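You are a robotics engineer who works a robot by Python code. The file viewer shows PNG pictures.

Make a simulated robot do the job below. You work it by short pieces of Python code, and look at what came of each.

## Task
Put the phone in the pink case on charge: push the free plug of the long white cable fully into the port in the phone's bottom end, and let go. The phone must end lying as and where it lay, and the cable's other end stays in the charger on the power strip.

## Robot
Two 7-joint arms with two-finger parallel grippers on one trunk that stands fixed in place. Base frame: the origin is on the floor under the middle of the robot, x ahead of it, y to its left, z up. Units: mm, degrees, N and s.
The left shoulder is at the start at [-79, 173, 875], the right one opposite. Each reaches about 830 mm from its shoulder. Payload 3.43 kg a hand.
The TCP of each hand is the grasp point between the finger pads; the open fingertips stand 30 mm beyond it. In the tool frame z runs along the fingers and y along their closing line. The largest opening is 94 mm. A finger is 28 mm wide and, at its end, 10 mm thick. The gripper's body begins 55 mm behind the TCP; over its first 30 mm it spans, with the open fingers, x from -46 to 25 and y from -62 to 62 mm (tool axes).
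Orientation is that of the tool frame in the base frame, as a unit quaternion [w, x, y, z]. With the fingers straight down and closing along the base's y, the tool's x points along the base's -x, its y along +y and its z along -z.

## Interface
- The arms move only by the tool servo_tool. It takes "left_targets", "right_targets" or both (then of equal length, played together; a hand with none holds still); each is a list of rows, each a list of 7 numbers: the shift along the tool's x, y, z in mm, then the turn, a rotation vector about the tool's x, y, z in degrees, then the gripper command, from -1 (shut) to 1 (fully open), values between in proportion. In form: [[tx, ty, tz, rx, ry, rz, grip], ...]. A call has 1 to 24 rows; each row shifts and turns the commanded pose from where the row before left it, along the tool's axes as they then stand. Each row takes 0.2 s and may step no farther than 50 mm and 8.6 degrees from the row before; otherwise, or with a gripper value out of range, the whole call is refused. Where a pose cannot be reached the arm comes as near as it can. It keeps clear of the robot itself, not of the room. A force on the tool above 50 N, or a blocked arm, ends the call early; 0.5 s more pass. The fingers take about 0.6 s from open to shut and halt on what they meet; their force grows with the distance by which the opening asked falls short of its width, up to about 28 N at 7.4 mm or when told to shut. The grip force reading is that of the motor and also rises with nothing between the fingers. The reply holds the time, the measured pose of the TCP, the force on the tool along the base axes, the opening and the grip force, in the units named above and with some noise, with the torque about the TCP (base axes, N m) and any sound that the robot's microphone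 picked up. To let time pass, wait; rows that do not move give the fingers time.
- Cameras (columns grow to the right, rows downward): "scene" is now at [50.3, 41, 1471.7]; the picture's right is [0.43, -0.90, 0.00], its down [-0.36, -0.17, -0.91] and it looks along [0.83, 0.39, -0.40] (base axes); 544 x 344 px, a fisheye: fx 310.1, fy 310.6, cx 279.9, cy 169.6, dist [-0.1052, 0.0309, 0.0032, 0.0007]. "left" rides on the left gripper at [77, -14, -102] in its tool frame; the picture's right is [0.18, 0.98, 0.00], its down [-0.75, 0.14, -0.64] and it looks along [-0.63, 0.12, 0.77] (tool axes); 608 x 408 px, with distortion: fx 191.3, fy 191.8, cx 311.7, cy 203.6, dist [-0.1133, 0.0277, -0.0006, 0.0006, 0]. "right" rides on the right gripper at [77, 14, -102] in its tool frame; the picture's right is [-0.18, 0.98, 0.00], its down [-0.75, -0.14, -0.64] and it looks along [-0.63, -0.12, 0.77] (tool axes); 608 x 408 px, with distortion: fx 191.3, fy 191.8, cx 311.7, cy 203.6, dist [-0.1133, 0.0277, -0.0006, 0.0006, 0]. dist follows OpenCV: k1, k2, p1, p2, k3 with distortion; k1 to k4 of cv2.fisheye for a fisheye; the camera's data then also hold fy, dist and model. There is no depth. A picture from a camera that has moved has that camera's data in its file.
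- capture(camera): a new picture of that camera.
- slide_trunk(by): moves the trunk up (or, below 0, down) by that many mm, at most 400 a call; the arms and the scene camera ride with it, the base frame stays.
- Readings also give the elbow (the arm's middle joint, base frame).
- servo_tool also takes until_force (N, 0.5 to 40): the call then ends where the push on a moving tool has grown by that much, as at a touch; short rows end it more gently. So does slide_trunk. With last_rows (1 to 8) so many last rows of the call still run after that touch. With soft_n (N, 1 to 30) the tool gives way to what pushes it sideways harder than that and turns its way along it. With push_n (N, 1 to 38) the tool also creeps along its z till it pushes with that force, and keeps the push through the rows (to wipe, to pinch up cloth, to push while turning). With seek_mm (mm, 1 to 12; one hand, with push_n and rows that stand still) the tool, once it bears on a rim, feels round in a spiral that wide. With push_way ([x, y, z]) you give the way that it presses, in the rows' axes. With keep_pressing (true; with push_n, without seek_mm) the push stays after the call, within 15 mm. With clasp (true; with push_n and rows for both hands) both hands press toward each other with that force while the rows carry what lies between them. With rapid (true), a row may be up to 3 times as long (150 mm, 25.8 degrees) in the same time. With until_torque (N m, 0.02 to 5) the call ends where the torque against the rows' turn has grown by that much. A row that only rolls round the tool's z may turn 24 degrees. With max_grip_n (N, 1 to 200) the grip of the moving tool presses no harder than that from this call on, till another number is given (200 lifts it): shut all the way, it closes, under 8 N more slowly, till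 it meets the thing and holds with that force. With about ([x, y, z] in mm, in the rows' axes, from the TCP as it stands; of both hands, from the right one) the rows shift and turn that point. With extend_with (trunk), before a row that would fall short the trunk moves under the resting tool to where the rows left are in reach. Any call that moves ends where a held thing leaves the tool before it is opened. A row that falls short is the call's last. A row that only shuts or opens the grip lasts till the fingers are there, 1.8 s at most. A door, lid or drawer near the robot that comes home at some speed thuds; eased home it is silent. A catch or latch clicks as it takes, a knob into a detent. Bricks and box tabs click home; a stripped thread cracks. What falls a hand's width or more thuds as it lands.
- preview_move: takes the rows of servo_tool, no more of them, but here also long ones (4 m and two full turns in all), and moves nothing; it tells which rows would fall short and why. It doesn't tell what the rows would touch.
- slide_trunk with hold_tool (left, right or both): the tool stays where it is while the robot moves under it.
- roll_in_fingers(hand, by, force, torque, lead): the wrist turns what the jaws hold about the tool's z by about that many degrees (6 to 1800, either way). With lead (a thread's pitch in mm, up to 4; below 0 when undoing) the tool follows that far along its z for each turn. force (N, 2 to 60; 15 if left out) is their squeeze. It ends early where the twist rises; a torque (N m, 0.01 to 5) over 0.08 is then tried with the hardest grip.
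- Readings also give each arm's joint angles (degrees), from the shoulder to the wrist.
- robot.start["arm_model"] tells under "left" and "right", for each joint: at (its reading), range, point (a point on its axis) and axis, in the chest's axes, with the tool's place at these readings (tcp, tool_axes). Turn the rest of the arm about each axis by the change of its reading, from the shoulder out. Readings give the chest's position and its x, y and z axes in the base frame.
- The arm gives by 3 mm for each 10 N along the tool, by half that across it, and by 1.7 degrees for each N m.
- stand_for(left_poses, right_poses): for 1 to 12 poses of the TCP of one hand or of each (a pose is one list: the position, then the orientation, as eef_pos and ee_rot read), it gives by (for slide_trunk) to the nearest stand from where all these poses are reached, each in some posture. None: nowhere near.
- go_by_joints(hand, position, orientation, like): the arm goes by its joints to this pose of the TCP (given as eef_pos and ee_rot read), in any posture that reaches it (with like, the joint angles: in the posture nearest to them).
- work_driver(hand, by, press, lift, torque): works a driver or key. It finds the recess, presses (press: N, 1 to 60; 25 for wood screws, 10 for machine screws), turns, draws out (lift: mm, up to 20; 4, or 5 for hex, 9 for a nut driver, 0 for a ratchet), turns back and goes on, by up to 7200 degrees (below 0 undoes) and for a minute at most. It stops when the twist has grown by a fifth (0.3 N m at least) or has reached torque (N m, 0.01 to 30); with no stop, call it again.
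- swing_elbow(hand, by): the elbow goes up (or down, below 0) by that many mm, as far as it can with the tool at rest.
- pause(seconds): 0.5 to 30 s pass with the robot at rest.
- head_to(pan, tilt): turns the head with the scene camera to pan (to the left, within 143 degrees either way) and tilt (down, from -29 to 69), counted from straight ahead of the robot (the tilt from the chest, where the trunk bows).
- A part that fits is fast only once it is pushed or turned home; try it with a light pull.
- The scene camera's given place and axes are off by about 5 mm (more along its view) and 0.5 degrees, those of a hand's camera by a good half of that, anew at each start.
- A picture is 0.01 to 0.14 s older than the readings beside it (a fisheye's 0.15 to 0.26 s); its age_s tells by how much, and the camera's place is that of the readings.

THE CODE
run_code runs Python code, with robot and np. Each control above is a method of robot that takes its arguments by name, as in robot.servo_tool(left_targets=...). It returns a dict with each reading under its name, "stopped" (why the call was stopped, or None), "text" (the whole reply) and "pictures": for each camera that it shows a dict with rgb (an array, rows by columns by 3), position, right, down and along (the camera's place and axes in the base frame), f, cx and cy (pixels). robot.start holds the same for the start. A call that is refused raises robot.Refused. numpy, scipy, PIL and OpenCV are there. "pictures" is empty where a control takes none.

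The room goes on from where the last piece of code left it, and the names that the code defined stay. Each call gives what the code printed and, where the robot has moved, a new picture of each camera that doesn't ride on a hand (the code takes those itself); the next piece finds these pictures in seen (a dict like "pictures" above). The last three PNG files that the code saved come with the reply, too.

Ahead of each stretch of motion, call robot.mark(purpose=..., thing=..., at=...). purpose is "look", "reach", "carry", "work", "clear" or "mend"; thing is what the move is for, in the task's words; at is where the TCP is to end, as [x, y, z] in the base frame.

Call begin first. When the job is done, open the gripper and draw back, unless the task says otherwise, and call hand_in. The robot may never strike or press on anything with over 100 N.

Request:
begin()

```text
The code runs in /workdir/runs/start0.
time_s: 0.0
left_eef_pos: [326.6, 444.2, 1033.4]
left_ee_rot: [0.0, 0.0, 1.0, 0.001]
left_contact_force: [-0.7, 0.4, 0.0]
left_moment: [0.01, -0.01, 0.02]
left_width: 93.8
left_grip_force: 0.0
left_joint angles: [16.7, 14.9, -1.9, 40.1, -14.9, 106.6, -27.2]
left_elbow: [84.1, 309.5, 1118.5]
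right_eef_pos: [359.5, 54.6, 984.3]
right_ee_rot: [0.0, 0.0, 1.0, 0.0]
right_contact_force: [-0.5, 0.4, -0.7]
right_moment: [-0.02, -0.01, -0.03]
right_width: 93.9
right_grip_force: 0.1
right_joint angles: [-52.0, 34.9, -16.9, 53.8, -13.3, 95.3, 34.8]
right_elbow: [113.6, -104.5, 1129.5]
trunk travel left (down, up): [-150.0, 185.0]
chest position: [-107.5, -0.2, 881.0]
chest axes: [[0.98, 0.0004, -0.1992], [-0.0004, 1.0, 0.0], [0.1992, 0.0001, 0.98]]
head pan, tilt: [25.3, 23.8]
at 0 s; pictures: scene
```

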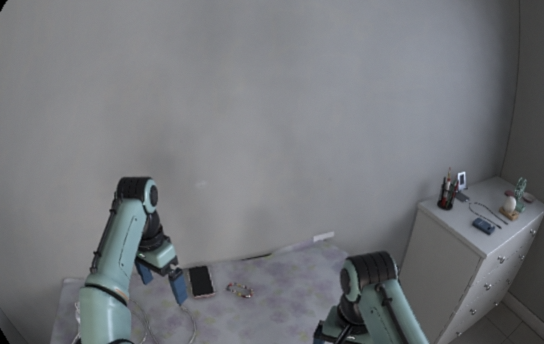

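```python
from PIL import Image
import cv2, json
print({k:(v if k not in('pictures','text') else '...') for k,v in robot.start.items()})
def save(p,name,s=2):
    im=Image.fromarray(p['rgb']); im=im.resize((im.width*s,im.height*s),Image.LANCZOS); im.save(name)
for c in ['left','right','scene']:
    r=robot.capture(camera=c)
    p=r['pictures'][c]
    print({k:v for k,v in p.items() if k!='rgb'})
    save(p,c+'.png')
```

```text
{'stopped': None, 'text': '...', 'time_s': 0.0, 'left_eef_pos': [326.6, 444.2, 1033.4], 'left_ee_rot': [0.0, 0.0, 1.0, 0.001], 'left_contact_force': [-0.7, 0.4, 0.0], 'left_moment': [0.01, -0.01, 0.02], 'left_width': 93.8, 'left_grip_force': 0.0, 'left_joint angles': [16.7, 14.9, -1.9, 40.1, -14.9, 106.6, -27.2], 'left_elbow': [84.1, 309.5, 1118.5], 'right_eef_pos': [359.5, 54.6, 984.3], 'right_ee_rot': [0.0, 0.0, 1.0, 0.0], 'right_contact_force': [-0.5, 0.4, -0.7], 'right_moment': [-0.02, -0.01, -0.03], 'right_width': 93.9, 'right_grip_force': 0.1, 'right_joint angles': [-52.0, 34.9, -16.9, 53.8, -13.3, 95.3, 34.8], 'right_elbow': [113.6, -104.5, 1129.5], 'trunk travel left (down, up)': [-150.0, 185.0], 'chest position': [-107.5, -0.2, 881.0], 'chest axes': [[0.98, 0.0004, -0.1992], [-0.0004, 1.0, 0.0], [0.1992, 0.0001, 0.98]], 'head pan, tilt': [25.3, 23.8], 'pictures': '...', 'arm_model': {'left': {'at': [16.73, 14.9, -1.93, 40.14, -14.93, 106.64, -27.16], 'range': [[-129.0, 129.0], [-84.0, 118.0], [-147.0, 147.0], [2.0, 147.0], [-164.0, 164.0], [-115.0, 115.0], [-172.0, 172.0]], 'point': [[30.0, 119.2, -148.5], [30.0, 173.4, 0.0], [53.8, 212.2, 85.4], [141.8, 309.9, 272.2], [196.8, 355.2, 344.7], [354.3, 443.8, 435.8], [368.2, 443.8, 367.2]], 'axis': [[0.0, 0.3429, 0.9394], [-0.2879, 0.8996, -0.3284], [-0.2462, -0.4009, -0.8824], [-0.3189, 0.8933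, -0.3169], [-0.7782, -0.4376, -0.4504], [-0.4476, 0.8896, -0.0911], [-0.1993, 0.0, 0.98]], 'slides': [False, False, False, False, False, False, False], 'tcp': [395.1, 443.8, 234.9], 'tool_axes': [[-0.98, -0.0003, -0.1993], [-0.0003, 1.0, -0.0001], [0.1993, 0.0, -0.98]]}, 'right': {'at': [-51.95, 34.88, -16.86, 53.78, -13.33, 95.28, 34.79], 'range': [[-129.0, 129.0], [-84.0, 118.0], [-147.0, 147.0], [2.0, 147.0], [-164.0, 164.0], [-115.0, 115.0], [-172.0, 172.0]], 'point': [[30.0, -119.2, -148.5], [30.0, -173.4, 0.0], [64.1, -159.7, 89.5], [168.9, -106.4, 285.3], [238.6, -60.9, 343.6], [397.1, 54.1, 394.9], [411.0, 54.1, 326.3]], 'axis': [[0.0, 0.3429, -0.9394], [-0.7875, 0.579, 0.2113], [0.3524, 0.1417, 0.9251], [-0.607, 0.787, 0.1107], [0.7829, 0.5682, 0.2534], [-0.5592, 0.8212, -0.1138], [0.1996, 0.0001, -0.9799]], 'slides': [False, False, False, False, False, False, False], 'tcp': [438.0, 54.1, 194.0], 'tool_axes': [[-0.9799, 0.0, -0.1996], [-0.0001, 1.0, 0.0001], [0.1996, 0.0001, -0.9799]]}}}
{'position': array([ 248.6,  428.5, 1134.4]), 'right': array([-0.1849,  0.9828, -0.001 ]), 'down': array([0.7534, 0.1423, 0.642 ]), 'along': array([ 0.6311,  0.118 , -0.7667]), 'f': 191.3, 'cx': 311.7, 'cy': 203.6, 'fy': 191.8, 'dist': array([-0.1133,  0.0277, -0.0006,  0.0006,  0.    ]), 'model': 'radial', 'age_s': 0.087}
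{'position': array([ 280.7,   67.7, 1085.6]), 'right': array([1.839e-01, 9.830e-01, 1.000e-04]), 'down': array([ 0.7536, -0.141 ,  0.6421]), 'along': array([ 0.6311, -0.118 , -0.7667]), 'f': 191.3, 'cx': 311.7, 'cy': 203.6, 'fy': 191.8, 'dist': array([-0.1133,  0.0277, -0.0006,  0.0006,  0.    ]), 'model': 'radial', 'age_s': 0.106}
{'position': array([  50.3,   41. , 1471.7]), 'right': array([ 0.4281, -0.9037,  0.    ]), 'down': array([-0.3649, -0.1729, -0.9148]), 'along': array([ 0.8268,  0.3916, -0.4038]), 'f': 310.1, 'cx': 279.9, 'cy': 169.6, 'fy': 310.6, 'dist': array([-0.1052,  0.0309,  0.0032,  0.0007]), 'model': 'fisheye', 'age_s': 0.202}
at 0 s; pictures: left.png, right.png, scene.png
```

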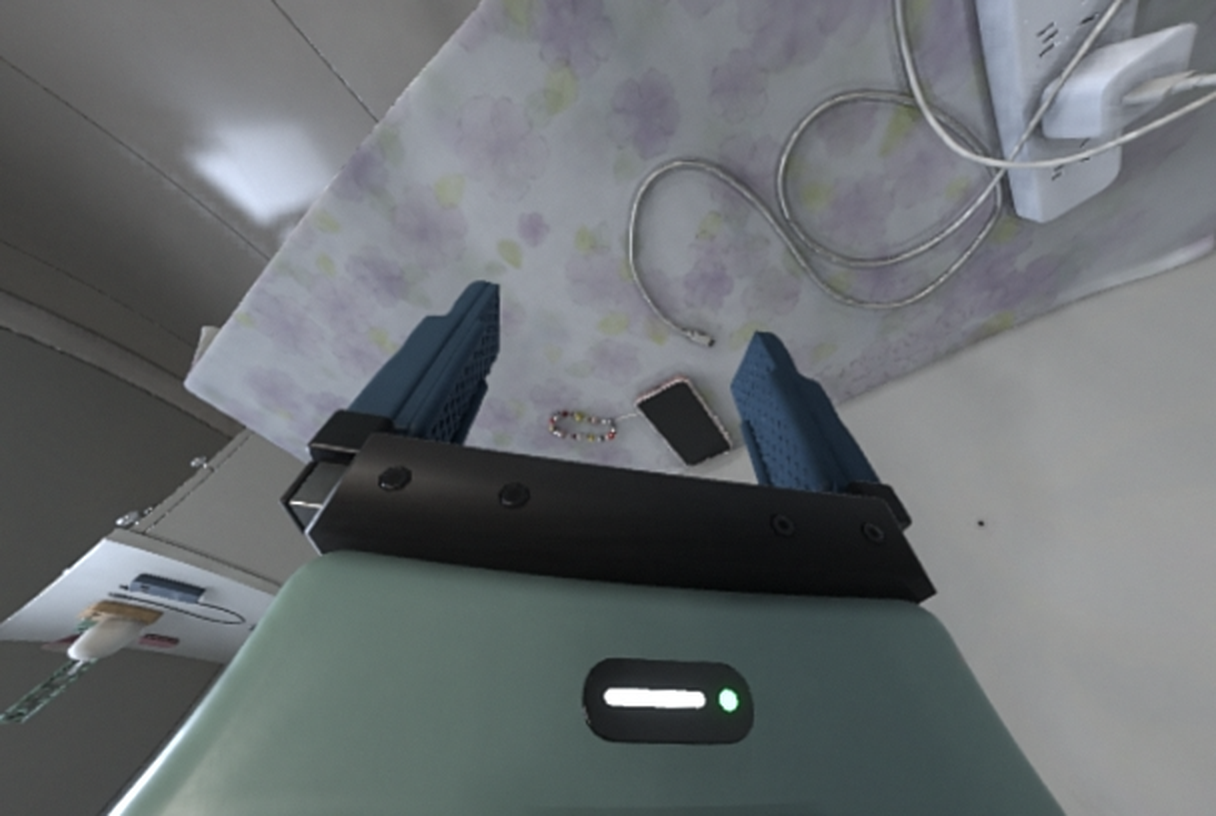

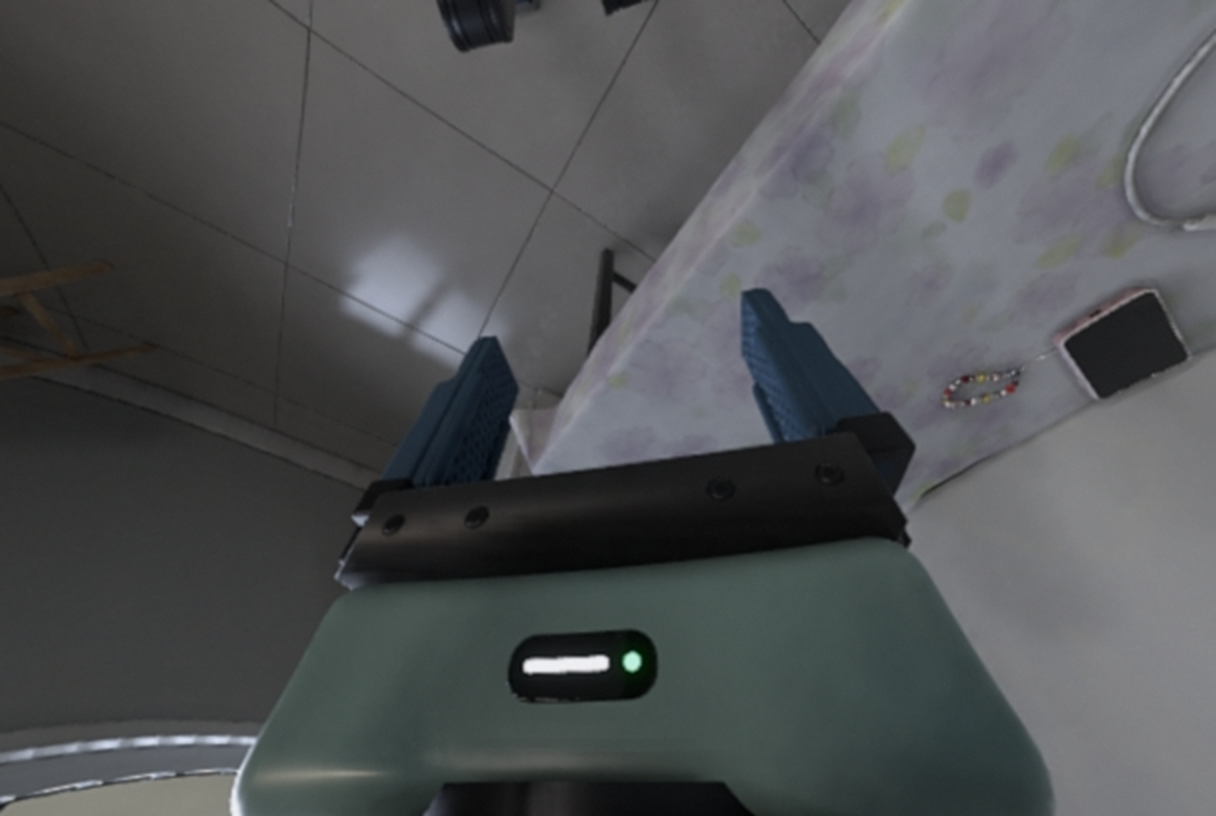

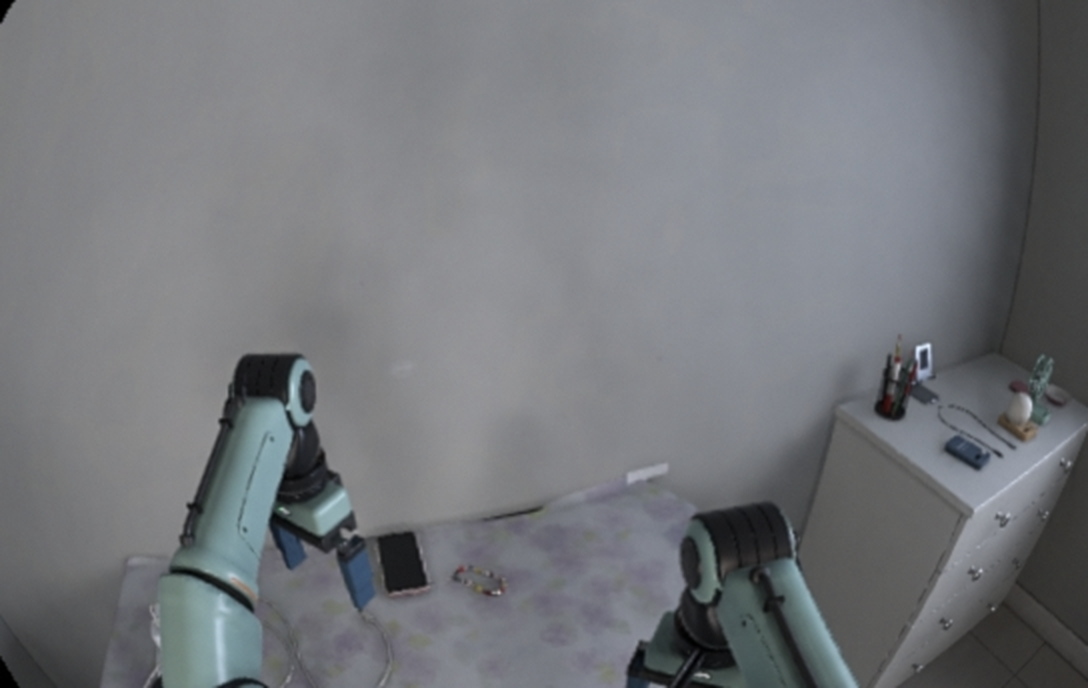

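```python
P0={c:robot.capture(camera=c)['pictures'][c] for c in ['left','right','scene']}
robot.mark(purpose='look',thing='phone and cable',at=[326.6,444.2,1033.4])
r=robot.head_to(pan=40,tilt=48)
print(r['text'])
p=robot.capture(camera='scene')['pictures']['scene']; S1=p
print({k:v for k,v in p.items() if k!='rgb'})
save(p,'scene.png',3)
```

```text
time_s: 1.3
left_eef_pos: [326.7, 444.1, 1033.4]
left_ee_rot: [0.0, 0.0, 1.0, 0.001]
left_contact_force: [-0.5, -0.4, 0.7]
left_moment: [0.04, 0.0, 0.04]
left_width: 93.8
left_grip_force: 0.0
left_joint angles: [16.7, 14.9, -1.9, 40.1, -14.9, 106.6, -27.1]
left_elbow: [84.1, 309.5, 1118.5]
right_eef_pos: [359.6, 54.5, 984.3]
right_ee_rot: [0.0, 0.0, 1.0, 0.0]
right_contact_force: [-0.8, -1.0, 0.0]
right_moment: [0.02, 0.03, -0.01]
right_width: 93.9
right_grip_force: 0.0
right_joint angles: [-52.0, 34.9, -16.9, 53.8, -13.3, 95.3, 34.8]
right_elbow: [113.6, -104.5, 1129.5]
trunk travel left (down, up): [-150.0, 185.0]
chest position: [-107.5, -0.2, 881.0]
chest axes: [[0.98, 0.0, -0.1992], [0.0, 1.0, 0.0], [0.1992, 0.0, 0.98]]
head pan, tilt: [40.1, 48.0]
{'position': array([  26. ,   52.3, 1433.8]), 'right': array([ 0.6436, -0.7654,  0.    ]), 'down': array([-0.5689, -0.4784, -0.669 ]), 'along': array([ 0.512 ,  0.4305, -0.7433]), 'f': 310.1, 'cx': 279.9, 'cy': 169.6, 'fy': 310.6, 'dist': array([-0.1052,  0.0309,  0.0032,  0.0007]), 'model': 'fisheye', 'age_s': 0.186}
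at 1 s; pictures: scene, scene.png
```

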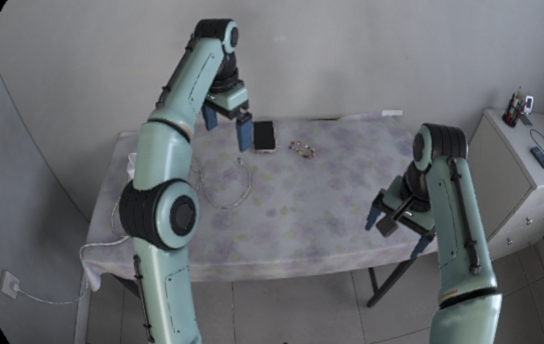

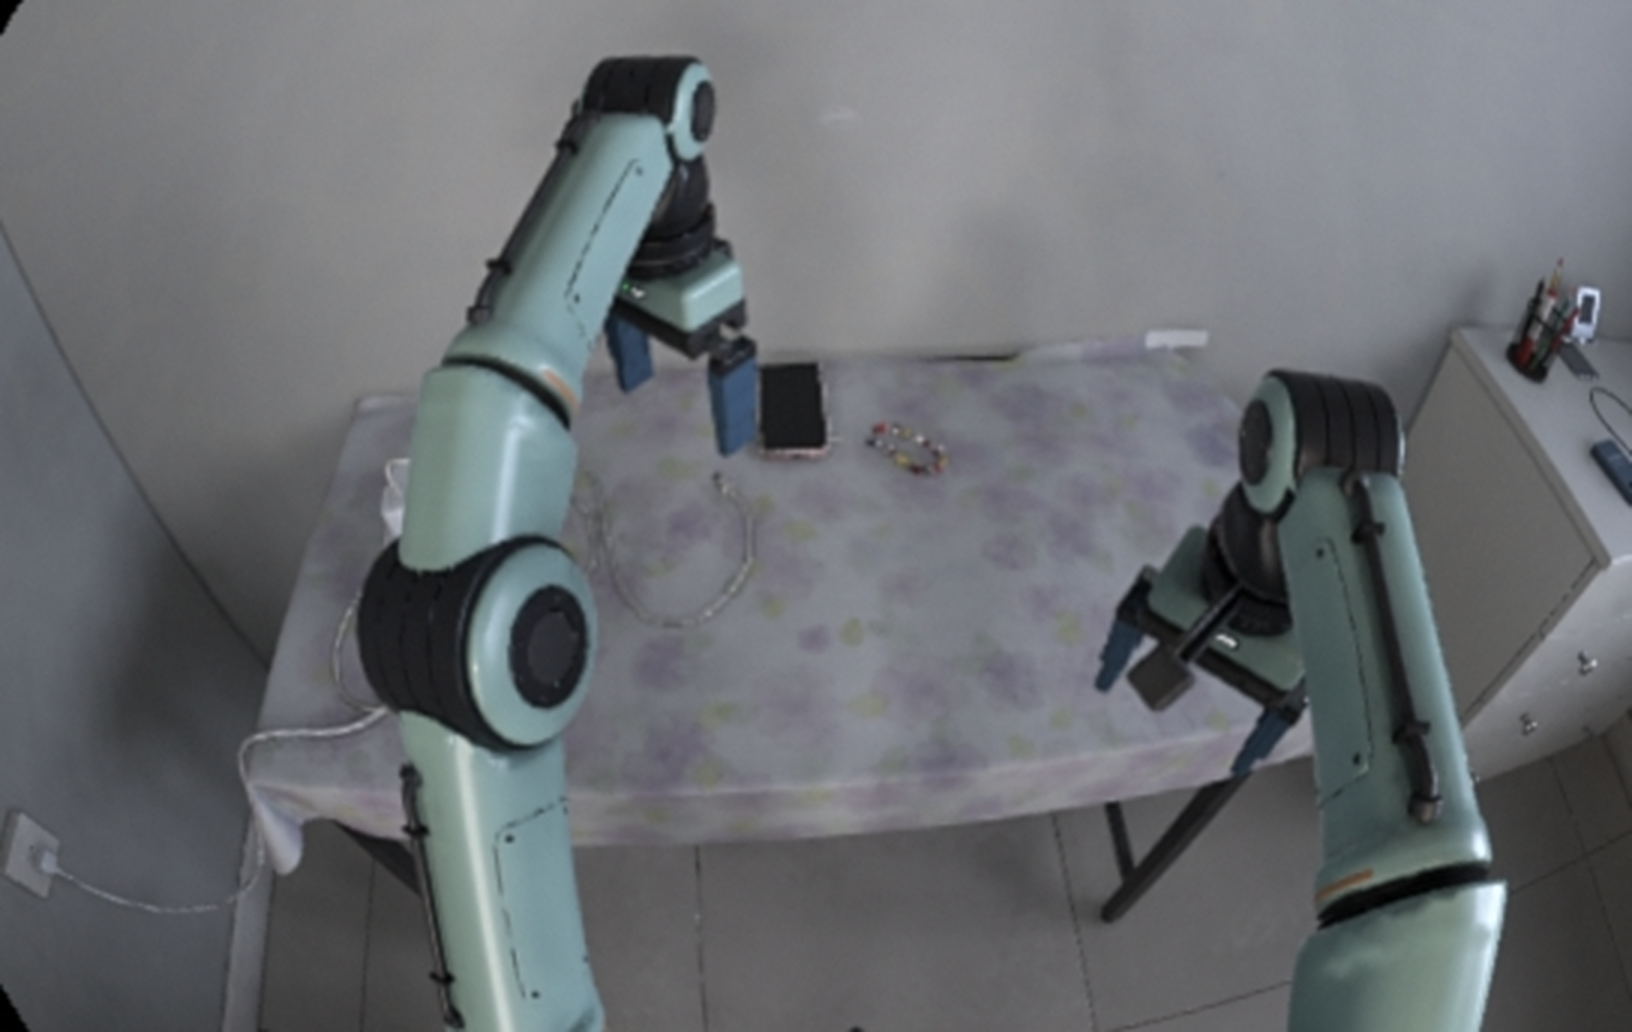

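```python
from scipy.spatial.transform import Rotation as Rot
from scipy.optimize import least_squares
def Kof(p): return np.array([[p['f'],0,p['cx']],[0,p['fy'],p['cy']],[0,0,1.]])
def Rof(p):
    R=np.array([p['right'],p['down'],p['along']]).T
    u,s,vt=np.linalg.svd(R); return u@vt
def ray(p,uv):
    a=np.array(uv,float).reshape(1,1,2)
    if p['model']=='fisheye': n=cv2.fisheye.undistortPoints(a,Kof(p),np.array(p['dist'],float))
    else: n=cv2.undistortPointsIter(a,Kof(p),np.array(p['dist'],float),None,None,(3,100,1e-9))
    d=Rof(p)@np.array([n[0,0,0],n[0,0,1],1.]); return d/np.linalg.norm(d)
def proj(p,X):
    X=np.atleast_2d(np.array(X,float)); c=(X-p['position'])@Rof(p)
    if p['model']=='fisheye': uv,_=cv2.fisheye.projectPoints(c.reshape(-1,1,3),np.zeros(3),np.zeros(3),Kof(p),np.array(p['dist'],float))
    else: uv,_=cv2.projectPoints(c.reshape(-1,1,3),np.zeros(3),np.zeros(3),Kof(p),np.array(p['dist'],float))
    return uv.reshape(-1,2)
def onz(p,uv,z):
    d=ray(p,uv); return p['position']+d*(z-p['position'][2])/d[2]
def tri(obs):
    A=np.zeros((3,3));b=np.zeros(3)
    for p,uv in obs:
        d=ray(p,uv);M=np.eye(3)-np.outer(d,d);A+=M;b+=M@p['position']
    X=np.linalg.solve(A,b)
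    return X,[np.round(proj(p,X)[0]-uv,1) for p,uv in obs]
from PIL import ImageDraw
def crop(p,box,s,name,marks=(),gain=1.0,grid=10):
    x0,y0,x1,y1=box
    a=p['rgb'] if isinstance(p,dict) else p
    a=np.clip(a[y0:y1,x0:x1].astype(float)*gain,0,255).astype(np.uint8)
    im=Image.fromarray(a).resize(((x1-x0)*s,(y1-y0)*s),Image.BICUBIC)
    d=ImageDraw.Draw(im)
    for x in range((x0//grid+1)*grid,x1,grid):
        X=(x-x0+.5)*s; d.line([X,0,X,6],fill=(255,255,0)); d.text((X+2,6),str(x),fill=(255,255,0))
    for y in range((y0//grid+1)*grid,y1,grid):
        Y=(y-y0+.5)*s; d.line([0,Y,6,Y],fill=(255,255,0)); d.text((8,Y-5),str(y),fill=(255,255,0))
    for m in marks:
        X=(m[0]-x0+.5)*s;Y=(m[1]-y0+.5)*s
        d.ellipse([X-2,Y-2,X+2,Y+2],outline=(255,0,0))
    im.save(name)
def avg(cam,n=6):
    ps=[robot.capture(camera=cam)['pictures'][cam] for i in range(n)]
    p=dict(ps[-1]); p['rgb']=np.mean([q['rgb'].astype(float) for q in ps],0).round().astype(np.uint8)
    for k in ['position','right','down','along']: p[k]=np.mean([q[k] for q in ps],0)
    return p
L0=avg('left');R0=avg('right');S1=avg('scene')
crop(L0,(265,150,385,240),9,'a.png',gain=1.3)
crop(R0,(460,90,608,215),7,'b.png',gain=1.3)
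crop(S1,(220,110,330,180),10,'c.png',gain=1.3)
```

```text
at 1 s; pictures: a.png, b.png, c.png
```

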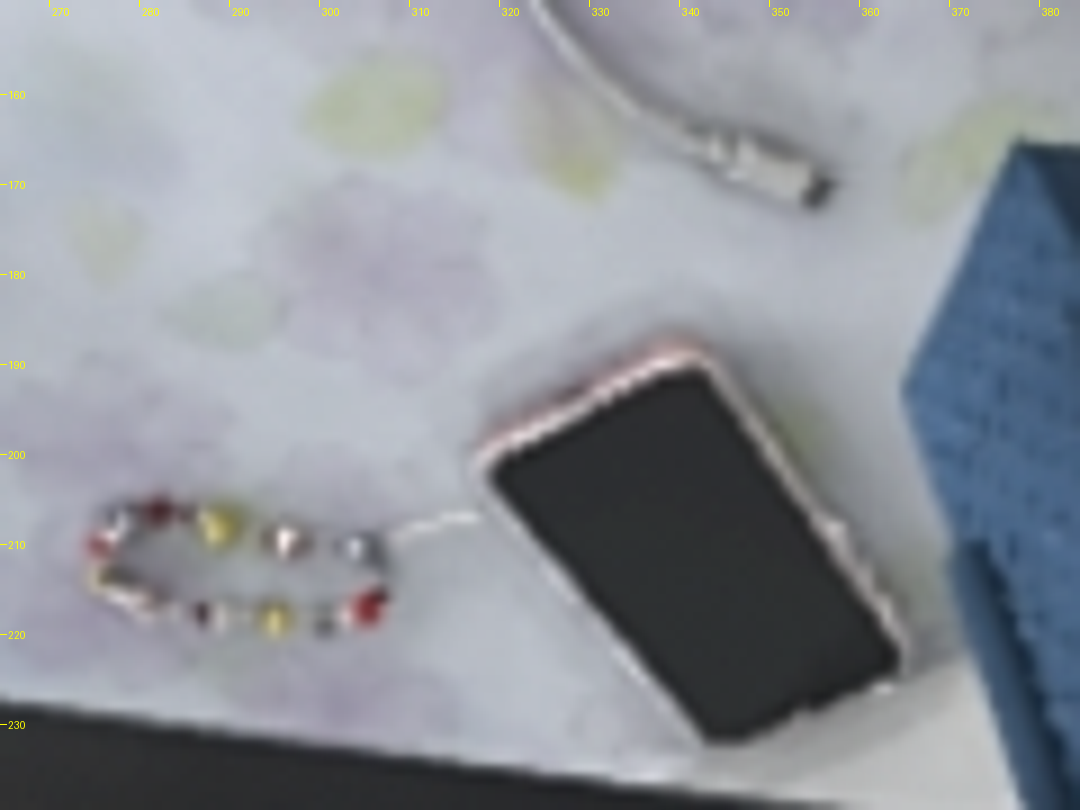

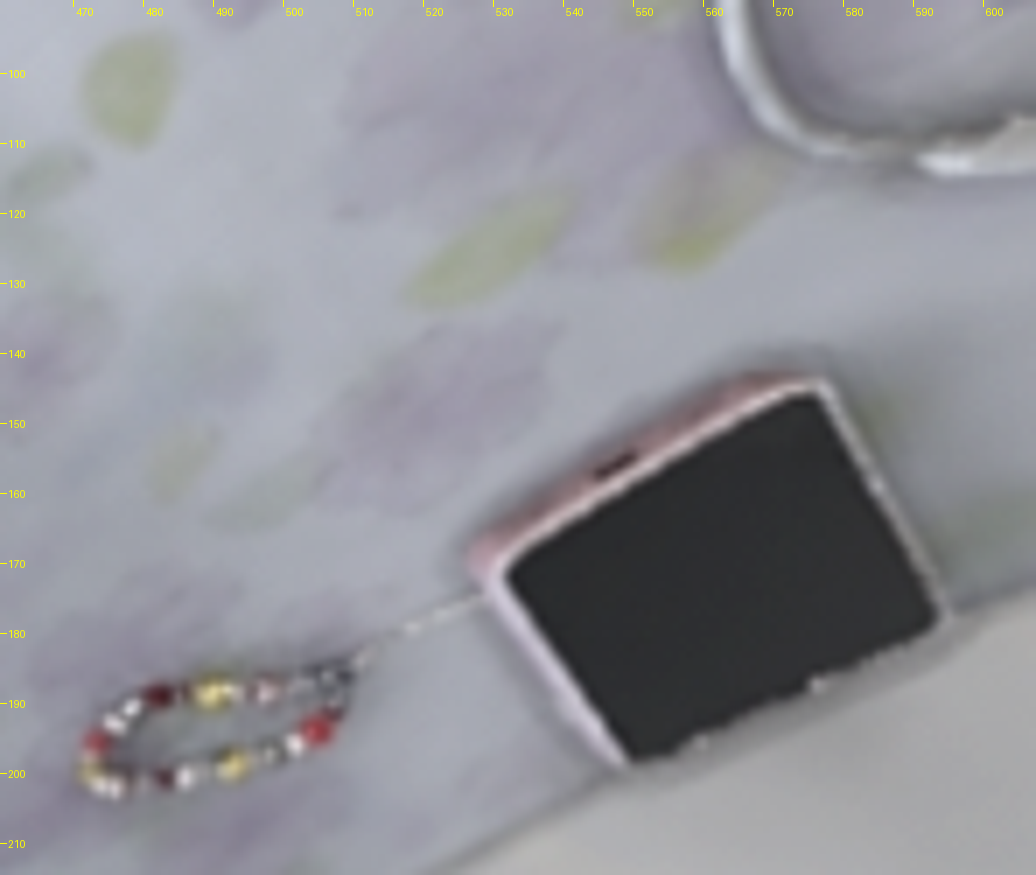

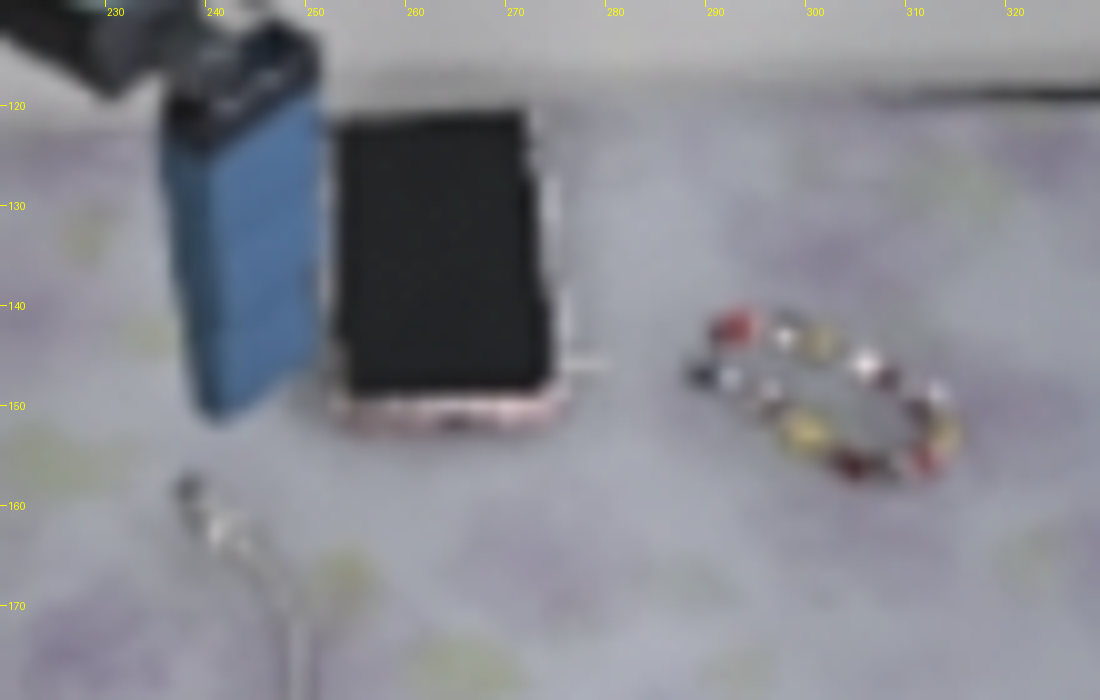

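```python
np.set_printoptions(precision=2,suppress=True,linewidth=150)
F={'redbead':[(L0,(305.5,217)),(R0,(505,194)),(S1,(293,142.3))],
'yellow':[(L0,(288.5,208)),(R0,(490,188.5)),(S1,(300.2,152.8))],
'dark':[(L0,(282,206.3)),(R0,(482.3,188.8)),(S1,(305,156))],
'scr near right':[(L0,(318.5,201.7)),(R0,(531,171.3)),(S1,(275,148.8))],
'scr near left':[(L0,(341.7,189.7)),(R0,(576,145)),(S1,(254,149.3))],
'scr far right':[(L0,(343.7,233)),(R0,(550,199)),(S1,(272,120.5))],
'scr far left':[(L0,(365,223.5)),(R0,(594.5,178)),(S1,(253,121.5))],
'port':[(L0,(328,193.3)),(R0,(547.3,156)),(S1,(265,151.5))],
'plugtip':[(L0,(355.5,170.5)),(S1,(238.5,158.3))],
'leaf':[(L0,(306,161.5)),(R0,(529,125)),(S1,(266,176.5))],
}
for k,o in F.items():
    X,e=tri(o);print(k,X,e, tri(o[:2])[0])
```

```text
redbead [610.58 481.77 754.86] [array([ 1.1, -0.1]), array([2.2, 0.1]), array([1.7, 1.1])] [612.36 479.05 752.68]
yellow [583.8  432.27 758.12] [array([ 1.2, -0. ]), array([2.6, 0.4]), array([1.8, 1.5])] [585.7  429.26 755.1 ]
dark [583.28 414.44 756.17] [array([1. , 0.1]), array([2.3, 0.5]), array([1.5, 1.5])] [584.76 411.73 753.23]
scr near right [548.21 504.76 758.82] [array([1.1, 0.1]), array([ 2.2, -0.3]), array([1.6, 0.9])] [549.51 502.2  757.37]
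scr near left [500.35 551.82 760.57] [array([1.2, 0.2]), array([2.9, 0.5]), array([1.1, 1.4])] [500.22 549.18 759.  ]
scr far right [647.14 602.66 759.61] [array([ 1.3, -0.7]), array([2.4, 0.8]), array([1.7, 0.9])] [647.81 599.21 758.74]
scr far left [598.32 650.2  759.79] [array([ 1.2, -0.6]), array([2.4, 1.7]), array([0.9, 1.2])] [596.93 646.4  759.53]
port [519.73 522.88 755.3 ] [array([ 1.2, -0.1]), array([2.4, 0.7]), array([1.2, 1.3])] [520.07 520.37 753.65]
plugtip [438.02 560.99 770.39] [array([ 0. , -0.1]), array([ 0., -0.])] [438.02 560.99 770.39]
leaf [447.61 454.96 749.76] [array([1.1, 0.1]), array([3. , 0.9]), array([1.2, 1.8])] [447.96 452.65 746.67]
at 1 s; pictures: none, as the robot has not moved
```

```python
def ortho(p,c,ex,ey,w,h,res,name=None,gain=1.3,grid=None,interp=cv2.INTER_CUBIC):
    # picture right=ex, picture up=ey, centre c
    u=(np.arange(int(w/res))+.5)*res-w/2; v=h/2-(np.arange(int(h/res))+.5)*res
    U,V=np.meshgrid(u,v); X=np.array(c)+U[...,None]*np.array(ex)+V[...,None]*np.array(ey)
    uv=proj(p,X.reshape(-1,3)).reshape(U.shape+(2,)).astype(np.float32)
    a=cv2.remap(p['rgb'].astype(np.float32),uv[...,0],uv[...,1],interp)
    a=np.clip(a*gain,0,255).astype(np.uint8)
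    im=Image.fromarray(a)
    if grid:
        d=ImageDraw.Draw(im)
        for g in np.arange(-(w//2//grid)*grid,w/2,grid):
            x=(g+w/2)/res; d.line([x,0,x,8],fill=(255,255,0)); d.line([x,im.height-8,x,im.height],fill=(255,255,0)); d.text((x+2,8),'%g'%g,fill=(255,255,0))
        for g in np.arange(-(h//2//grid)*grid,h/2,grid):
            y=(h/2-g)/res; d.line([0,y,8,y],fill=(255,255,0)); d.line([im.width-8,y,im.width,y],fill=(255,255,0)); d.text((10,y-5),'%g'%g,fill=(255,255,0))
    if name: im.save(name)
    return im
ortho(L0,[400,600,750],[0,-1,0],[1,0,0],600,600,0.6,'a.png',grid=50)
for uv in [(343,166.3),(346,167),(353.5,169.8),(357,171)]: print(onz(L0,uv,751))
for uv in [(238,157.5),(241,162),(244,165)]: print(onz(S1,uv,751))
def Rq(q): return Rot.from_quat([q[1],q[2],q[3],q[0]]).as_matrix()
def qR(R): q=Rot.from_matrix(R).as_quat(); return [q[3],q[0],q[1],q[2]]
Rt=Rq(r['left_ee_rot']);pt=np.array(r['left_eef_pos'])
def ony(p,uv,pt,Rt,y):
    o=Rt.T@(p['position']-pt); d=Rt.T@ray(p,uv); return o+d*(y-o[1])/d[1]
crop(L0,(340,150,460,260),8,'b.png',gain=1.6)
crop(L0,(160,125,280,235),8,'c.png',gain=1.6)
for uv in [(378,165.5),(365,192.5),(370,212),(375,240)]: print(ony(L0,uv,pt,Rt,47))
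for uv in [(249,142),(249.5,176),(232,220)]: print(ony(L0,uv,pt,Rt,-47))
```

```text
[443.38 536.59 751.  ]
[443.79 543.8  751.  ]
[447.41 562.91 751.  ]
[448.84 571.9  751.  ]
[451.34 579.53 751.  ]
[443.79 558.68 751.  ]
[440.83 542.79 751.  ]
[18.38 47.   28.29]
[-9.1  47.   29.98]
[-11.31  47.     7.64]
[-16.11  47.   -16.19]
[ 24.23 -47.    16.9 ]
[ -2.08 -47.    17.22]
[ -6.39 -47.   -23.83]
at 1 s; pictures: a.png, b.png, c.png
```

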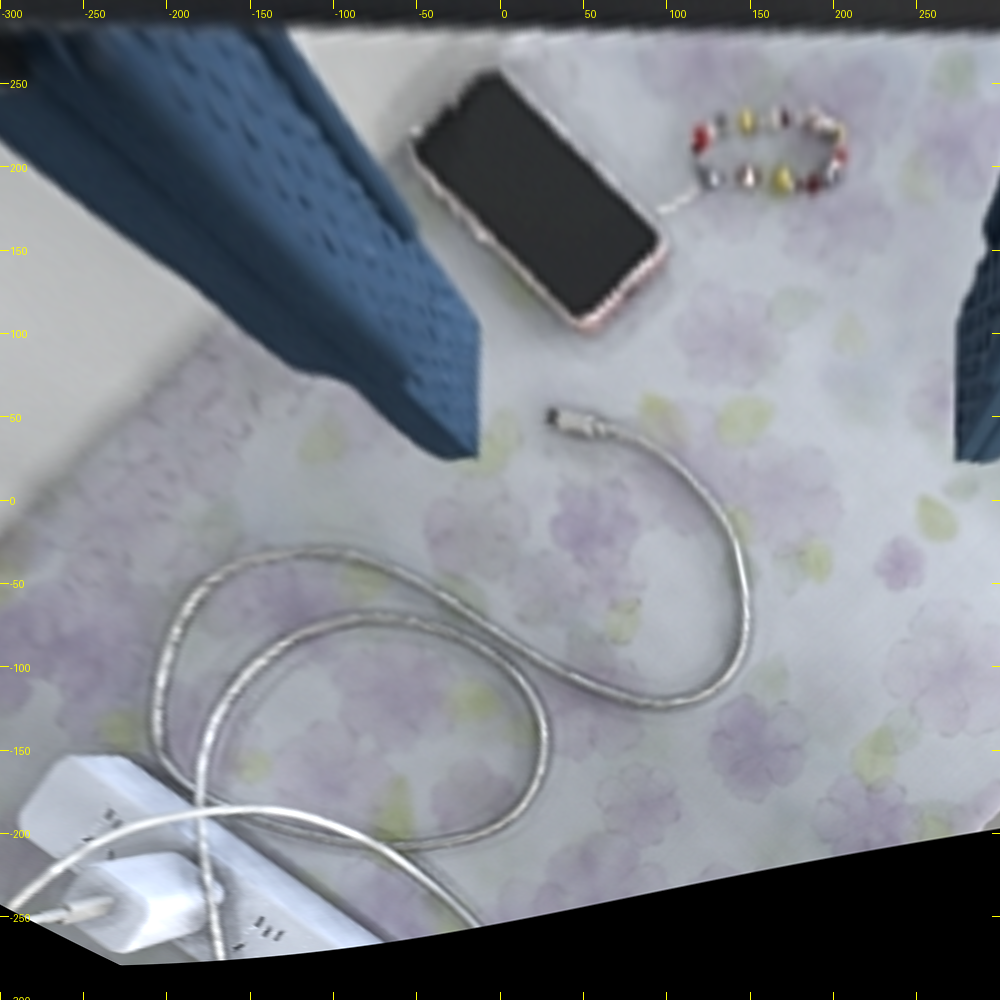

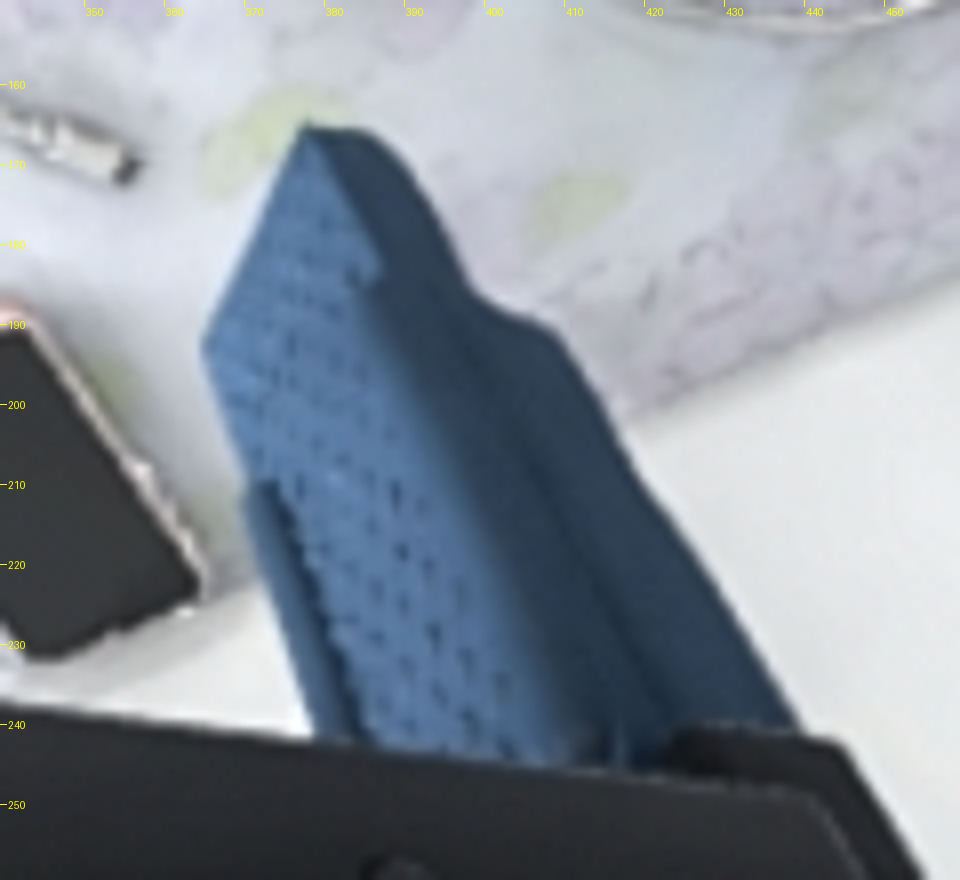

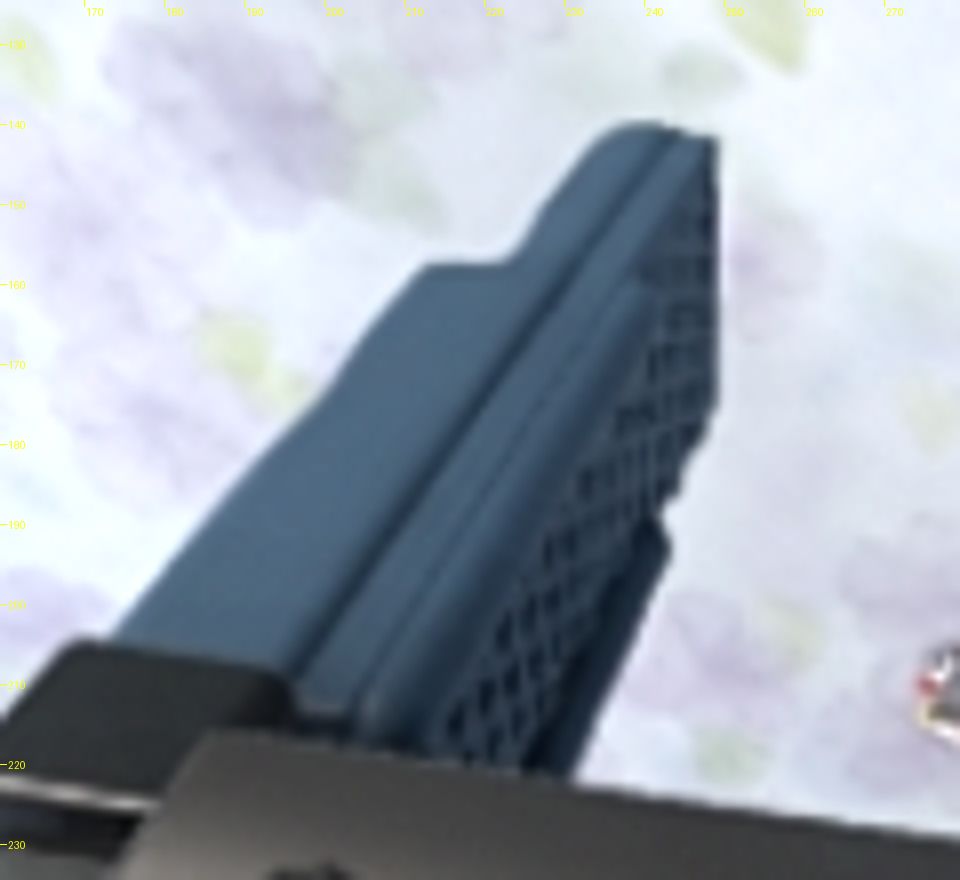

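```python
def Rtool(head,tilt=0,flip=False):
    h=np.radians(head); f=np.array([np.cos(h),np.sin(h),0]); l=np.array([-np.sin(h),np.cos(h),0]); t=np.radians(tilt)
    z=np.sin(t)*f+np.cos(t)*np.array([0,0,-1.]); y=-l if flip else l
    return np.array([np.cross(y,z),y,z]).T
for flip in (False,True):
  for tilt in (0,10,20,30,45):
    poses=[]
    for tip,h in [((445,548,749),79),((445,548,820),79),((490,490,752),45),((510,510,752),45),((490,490,850),45)]:
        R=Rtool(h,tilt,flip); poses.append(list(np.array(tip)-30*R[:,2]+[0,0,14*np.sin(np.radians(tilt))])+qR(R))
    s=robot.stand_for(left_poses=[[float(v) for v in p] for p in poses])
    print(flip,tilt,s['text'])
```

```text
False 0 by: None
False 10 by: None
False 20 by: 100.0
False 30 by: 100.0
False 45 by: 100.0
True 0 by: None
True 10 by: None
True 20 by: 100.0
True 30 by: 100.0
True 45 by: 100.0
at 1 s; pictures: scene
```

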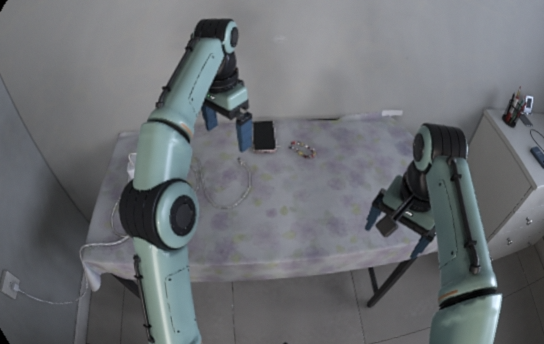

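```python
def pose(tip,h,tilt,flip):
    R=Rtool(h,tilt,flip); return [float(v) for v in list(np.array(tip)-30*R[:,2]+[0,0,14*np.sin(np.radians(tilt))])+qR(R)]
for flip in (False,True):
  for tilt in (0,10,15,20,25,30,40,50):
    out=[]
    for tip,h in [((445,548,749),79),((445,548,820),79),((490,490,752),45),((510,510,752),45),((490,490,850),45)]:
        s=robot.stand_for(left_poses=[pose(tip,h,tilt,flip)])
        out.append(s['by'])
    print(flip,tilt,out)
def rowto(p0,R0,p1,R1,g):
    return [float(v) for v in list(R0.T@(np.array(p1)-p0))+list(Rot.from_matrix(R0.T@R1).as_rotvec(degrees=True))+[g]]
for flip in (False,True):
  for tilt in (0,20,30,45):
    ps=[pose(t,h,tilt,flip) for t,h in [((445,548,820),79),((445,548,749),79),((490,490,752),45),((510,510,752),45)]]
    rows=[];p0=pt;R0_=Rt
    for q in ps:
        rows.append(rowto(p0,R0_,q[:3],Rq(q[3:]),0));p0=np.array(q[:3]);R0_=Rq(q[3:])
    try: print(flip,tilt,robot.preview_move(left_targets=rows)['text'])
    except Exception as e: print(e)
```

```text
False 0 [None, None, None, None, None]
False 10 [None, None, None, None, None]
False 15 [100.0, None, 100.0, None, None]
False 20 [100.0, 100.0, 100.0, 100.0, 100.0]
False 25 [100.0, 100.0, 100.0, 100.0, 100.0]
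False 30 [100.0, 100.0, 100.0, 100.0, 100.0]
False 40 [100.0, 100.0, 100.0, 100.0, 100.0]
False 50 [100.0, 100.0, 0.0, 100.0, 0.0]
True 0 [None, None, None, None, None]
True 10 [None, None, None, None, None]
True 15 [100.0, None, 100.0, None, None]
True 20 [100.0, 100.0, 100.0, 100.0, 100.0]
True 25 [100.0, 100.0, 100.0, 100.0, 100.0]
True 30 [100.0, 100.0, 100.0, 100.0, 100.0]
True 40 [100.0, 100.0, 100.0, 100.0, 100.0]
True 50 [100.0, 100.0, 0.0, 100.0, 0.0]
False 0 left hand would fall short: row 1, 2, 3, 4 (row 1: the arm is stretched; short by 121.0 mm and 40.0 degrees; no clear posture reaches the last pose from here; with extend_with the robot looks for a place from which the rows are in reach)
False 20 every row is in reach
False 30 every row is in reach
False 45 every row is in reach
True 0 left hand would fall short: row 1, 2, 3, 4 (row 1: the arm is stretched; short by 122.0 mm and 50.0 degrees; no clear posture reaches the last pose from here; with extend_with the robot looks for a place from which the rows are in reach)
True 20 every row is in reach
True 30 every row is in reach
True 45 every row is in reach
at 1 s; pictures: scene
```

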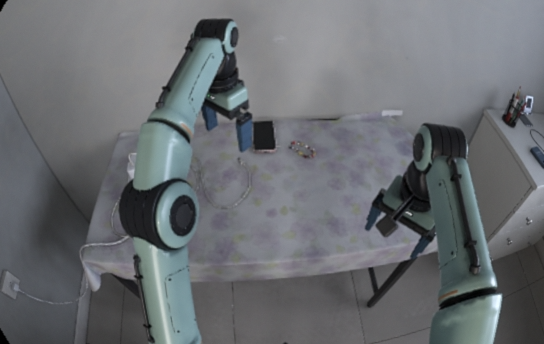

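```python
from scipy.spatial.transform import Slerp
TILT=37
def g_of(w): return float(2*w/94-1)
def state(n=1):
    rs=[robot.capture(camera='left') for i in range(n)]
    return rs
def path_rows(p0,R0_,p1,R1,n,g0,g1,ease=True,via=None):
    sl=Slerp([0,1],Rot.from_matrix([R0_,R1])); rows=[];pp=np.array(p0,float);RR=R0_
    for i in range(1,n+1):
        t=i/n; s=(0.5*t+0.5*(3*t*t-2*t**3)) if ease else t
        if via is None: p=(1-s)*np.array(p0)+s*np.array(p1)
        else: p=(1-s)**2*np.array(p0)+2*s*(1-s)*np.array(via)+s*s*np.array(p1)
        R=sl(min(s,1)).as_matrix()
        rows.append(rowto(pp,RR,p,R,float(g0+(g1-g0)*s)));pp=p;RR=R
    return rows
def tcp_for(corner,R):  # lowest finger corner is tool (14,0,30)
    return np.array(corner,float)-R@np.array([14,0,30.])
def brief(r):
    for k in ['stopped','time_s','left_eef_pos','left_ee_rot','left_contact_force','left_moment','left_width','left_grip_force','left_joint angles','left_elbow','chest position']:
        if k in r: print(k,r[k])
    for l in r['text'].split('\n'):
        if not any(l.startswith(k) for k in ['time_s','left_','right_','trunk','chest','head']): print('>>',l)
print(robot.capture(camera='left').keys())
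Rg=Rtool(79,TILT); f79=np.array([np.cos(np.radians(79)),np.sin(np.radians(79)),0])
corner=np.array([445,550,749.])
hover=tcp_for(corner+[0,0,85]-25*f79,Rg)
cmd_p=np.array([326.65,444.15,1033.4]);cmd_R=Rq([0,0,1,0.001])
rows=path_rows(cmd_p,cmd_R,hover,Rg,14,1,g_of(50),via=(cmd_p+hover)/2+[10,10,25])
print(np.array(rows)); print(hover)
print(robot.preview_move(left_targets=rows)['text'])
```

```text
dict_keys(['stopped', 'text', 'taken', 'pictures'])
[[-5.65  4.02  5.13 -1.09 -1.32 -3.27  0.96]
 [-7.38  4.58  7.24 -1.42 -1.73 -4.27  0.91]
 [-8.71  4.43  9.44 -1.7  -2.06 -5.1   0.84]
 [-9.54  3.61 11.66 -1.92 -2.33 -5.77  0.77]
 [-9.74  2.24 13.77 -2.09 -2.54 -6.27  0.7 ]
 [-9.25  0.51 15.62 -2.2  -2.67 -6.6   0.62]
 [-8.07 -1.34 17.06 -2.25 -2.74 -6.76  0.53]
 [-6.33 -3.04 17.93 -2.25 -2.74 -6.76  0.45]
 [-4.22 -4.39 18.15 -2.2  -2.67 -6.6   0.37]
 [-2.01 -5.22 17.68 -2.09 -2.54 -6.27  0.29]
 [ 0.01 -5.49 16.51 -1.92 -2.33 -5.77  0.22]
 [ 1.58 -5.22 14.69 -1.7  -2.06 -5.1   0.16]
 [ 2.5  -4.51 12.29 -1.42 -1.73 -4.27  0.1 ]
 [ 2.67 -3.46  9.38 -1.09 -1.32 -3.27  0.06]]
[438.92 518.71 866.38]
every row is in reach
at 1 s; pictures: scene
```

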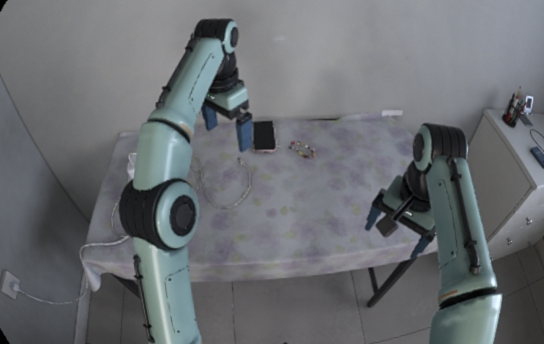

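```python
robot.mark(purpose='reach',thing='free plug of the long white cable',at=[float(v) for v in tcp_for(corner,Rg)])
r=robot.servo_tool(left_targets=rows); brief(r)
cmd_p=hover.copy();cmd_R=Rg.copy()
import time; time.sleep(0.5)
L1=avg('left',10); r1=r
print({k:v for k,v in L1.items() if k!='rgb'})
print(robot.capture(camera='left')['text'])
save(L1,'a.png',2)
```

```text
stopped None
time_s 4.7
left_eef_pos [439.7, 518.0, 865.4]
left_ee_rot [0.244, -0.604, 0.732, 0.202]
left_contact_force [-0.2, -0.5, 0.7]
left_moment [-0.01, 0.04, 0.01]
left_width 49.9
left_grip_force 0.0
left_joint angles [3.2, 27.0, -20.1, 63.6, -42.8, 57.4, 74.2]
left_elbow [143.6, 288.8, 1083.6]
chest position [-107.5, -0.2, 881.0]
>> left joints allow a turn about the tool's z of: [250.0, -140.0]
{'position': array([430.6, 394.9, 900.2]), 'right': array([-0.99,  0.04, -0.11]), 'down': array([-0.1 ,  0.24,  0.97]), 'along': array([ 0.07,  0.97, -0.23]), 'f': 191.3, 'cx': 311.7, 'cy': 203.6, 'fy': 191.8, 'dist': array([-0.11,  0.03, -0.  ,  0.  ,  0.  ]), 'model': 'radial', 'age_s': 0.112}
taken
at 5 s; pictures: scene, a.png
```

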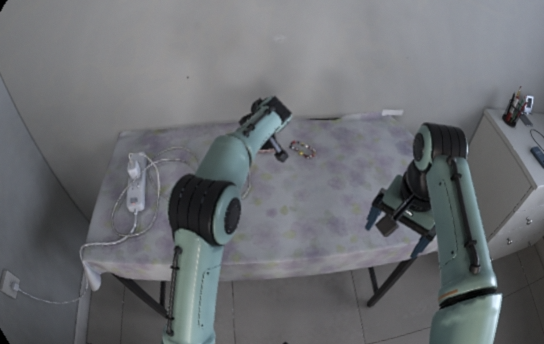

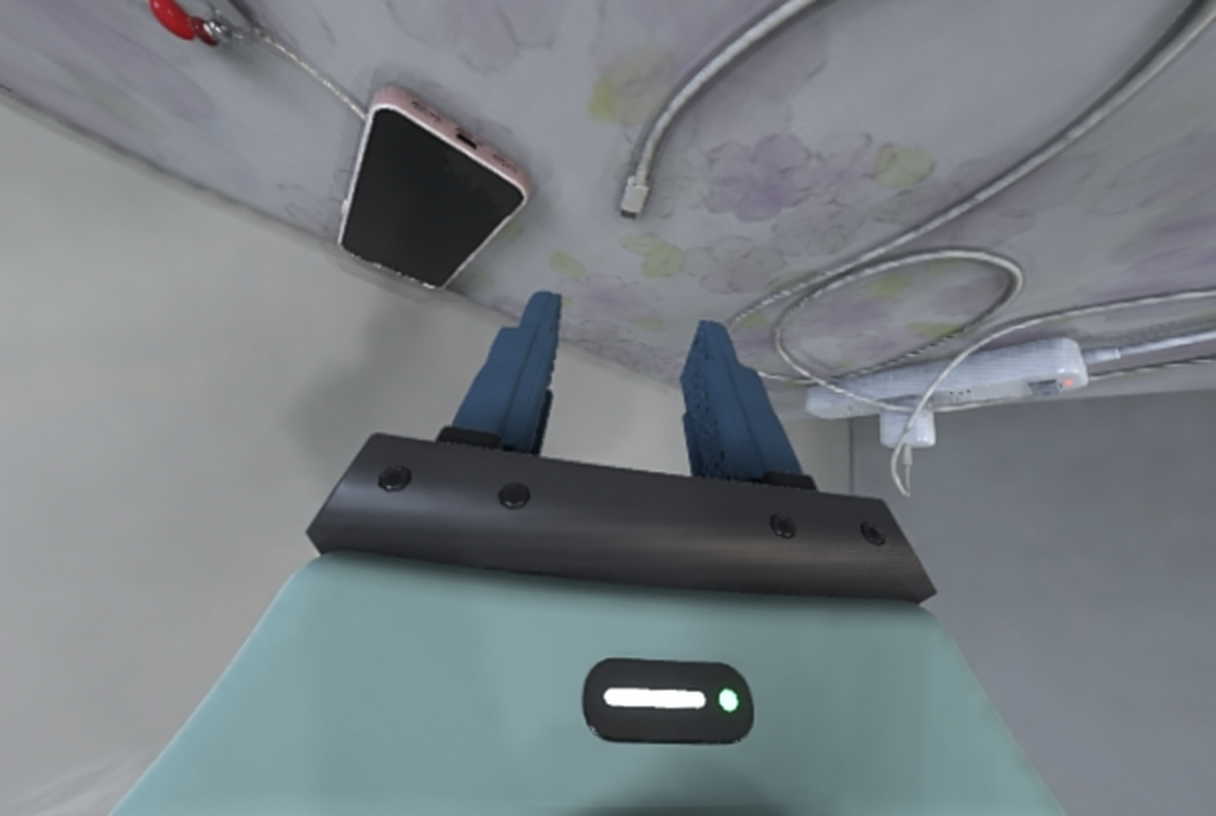

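```python
np.set_printoptions(precision=4,suppress=True,linewidth=150)
print({k:v for k,v in L1.items() if k!='rgb'})
crop(L1,(160,30,280,155),9,'a.png',gain=1.4)
crop(L1,(295,60,345,120),16,'b.png',gain=1.4,grid=5)
a=ortho(L0,[480,560,748],[0,-1,0],[1,0,0],320,320,0.5,grid=50,gain=1.4)
b=ortho(L1,[480,560,748],[0,-1,0],[1,0,0],320,320,0.5,grid=50,gain=1.4)
im=Image.new('RGB',(1280,640));im.paste(a,(0,0));im.paste(b,(640,0));im.save('c.png')
```

```text
{'position': array([430.6, 394.9, 900.2]), 'right': array([-0.9933,  0.0416, -0.1082]), 'down': array([-0.0951,  0.2397,  0.9662]), 'along': array([ 0.0661,  0.9699, -0.2341]), 'f': 191.3, 'cx': 311.7, 'cy': 203.6, 'fy': 191.8, 'dist': array([-0.1133,  0.0277, -0.0006,  0.0006,  0.    ]), 'model': 'radial', 'age_s': 0.112}
at 5 s; pictures: a.png, b.png, c.png
```

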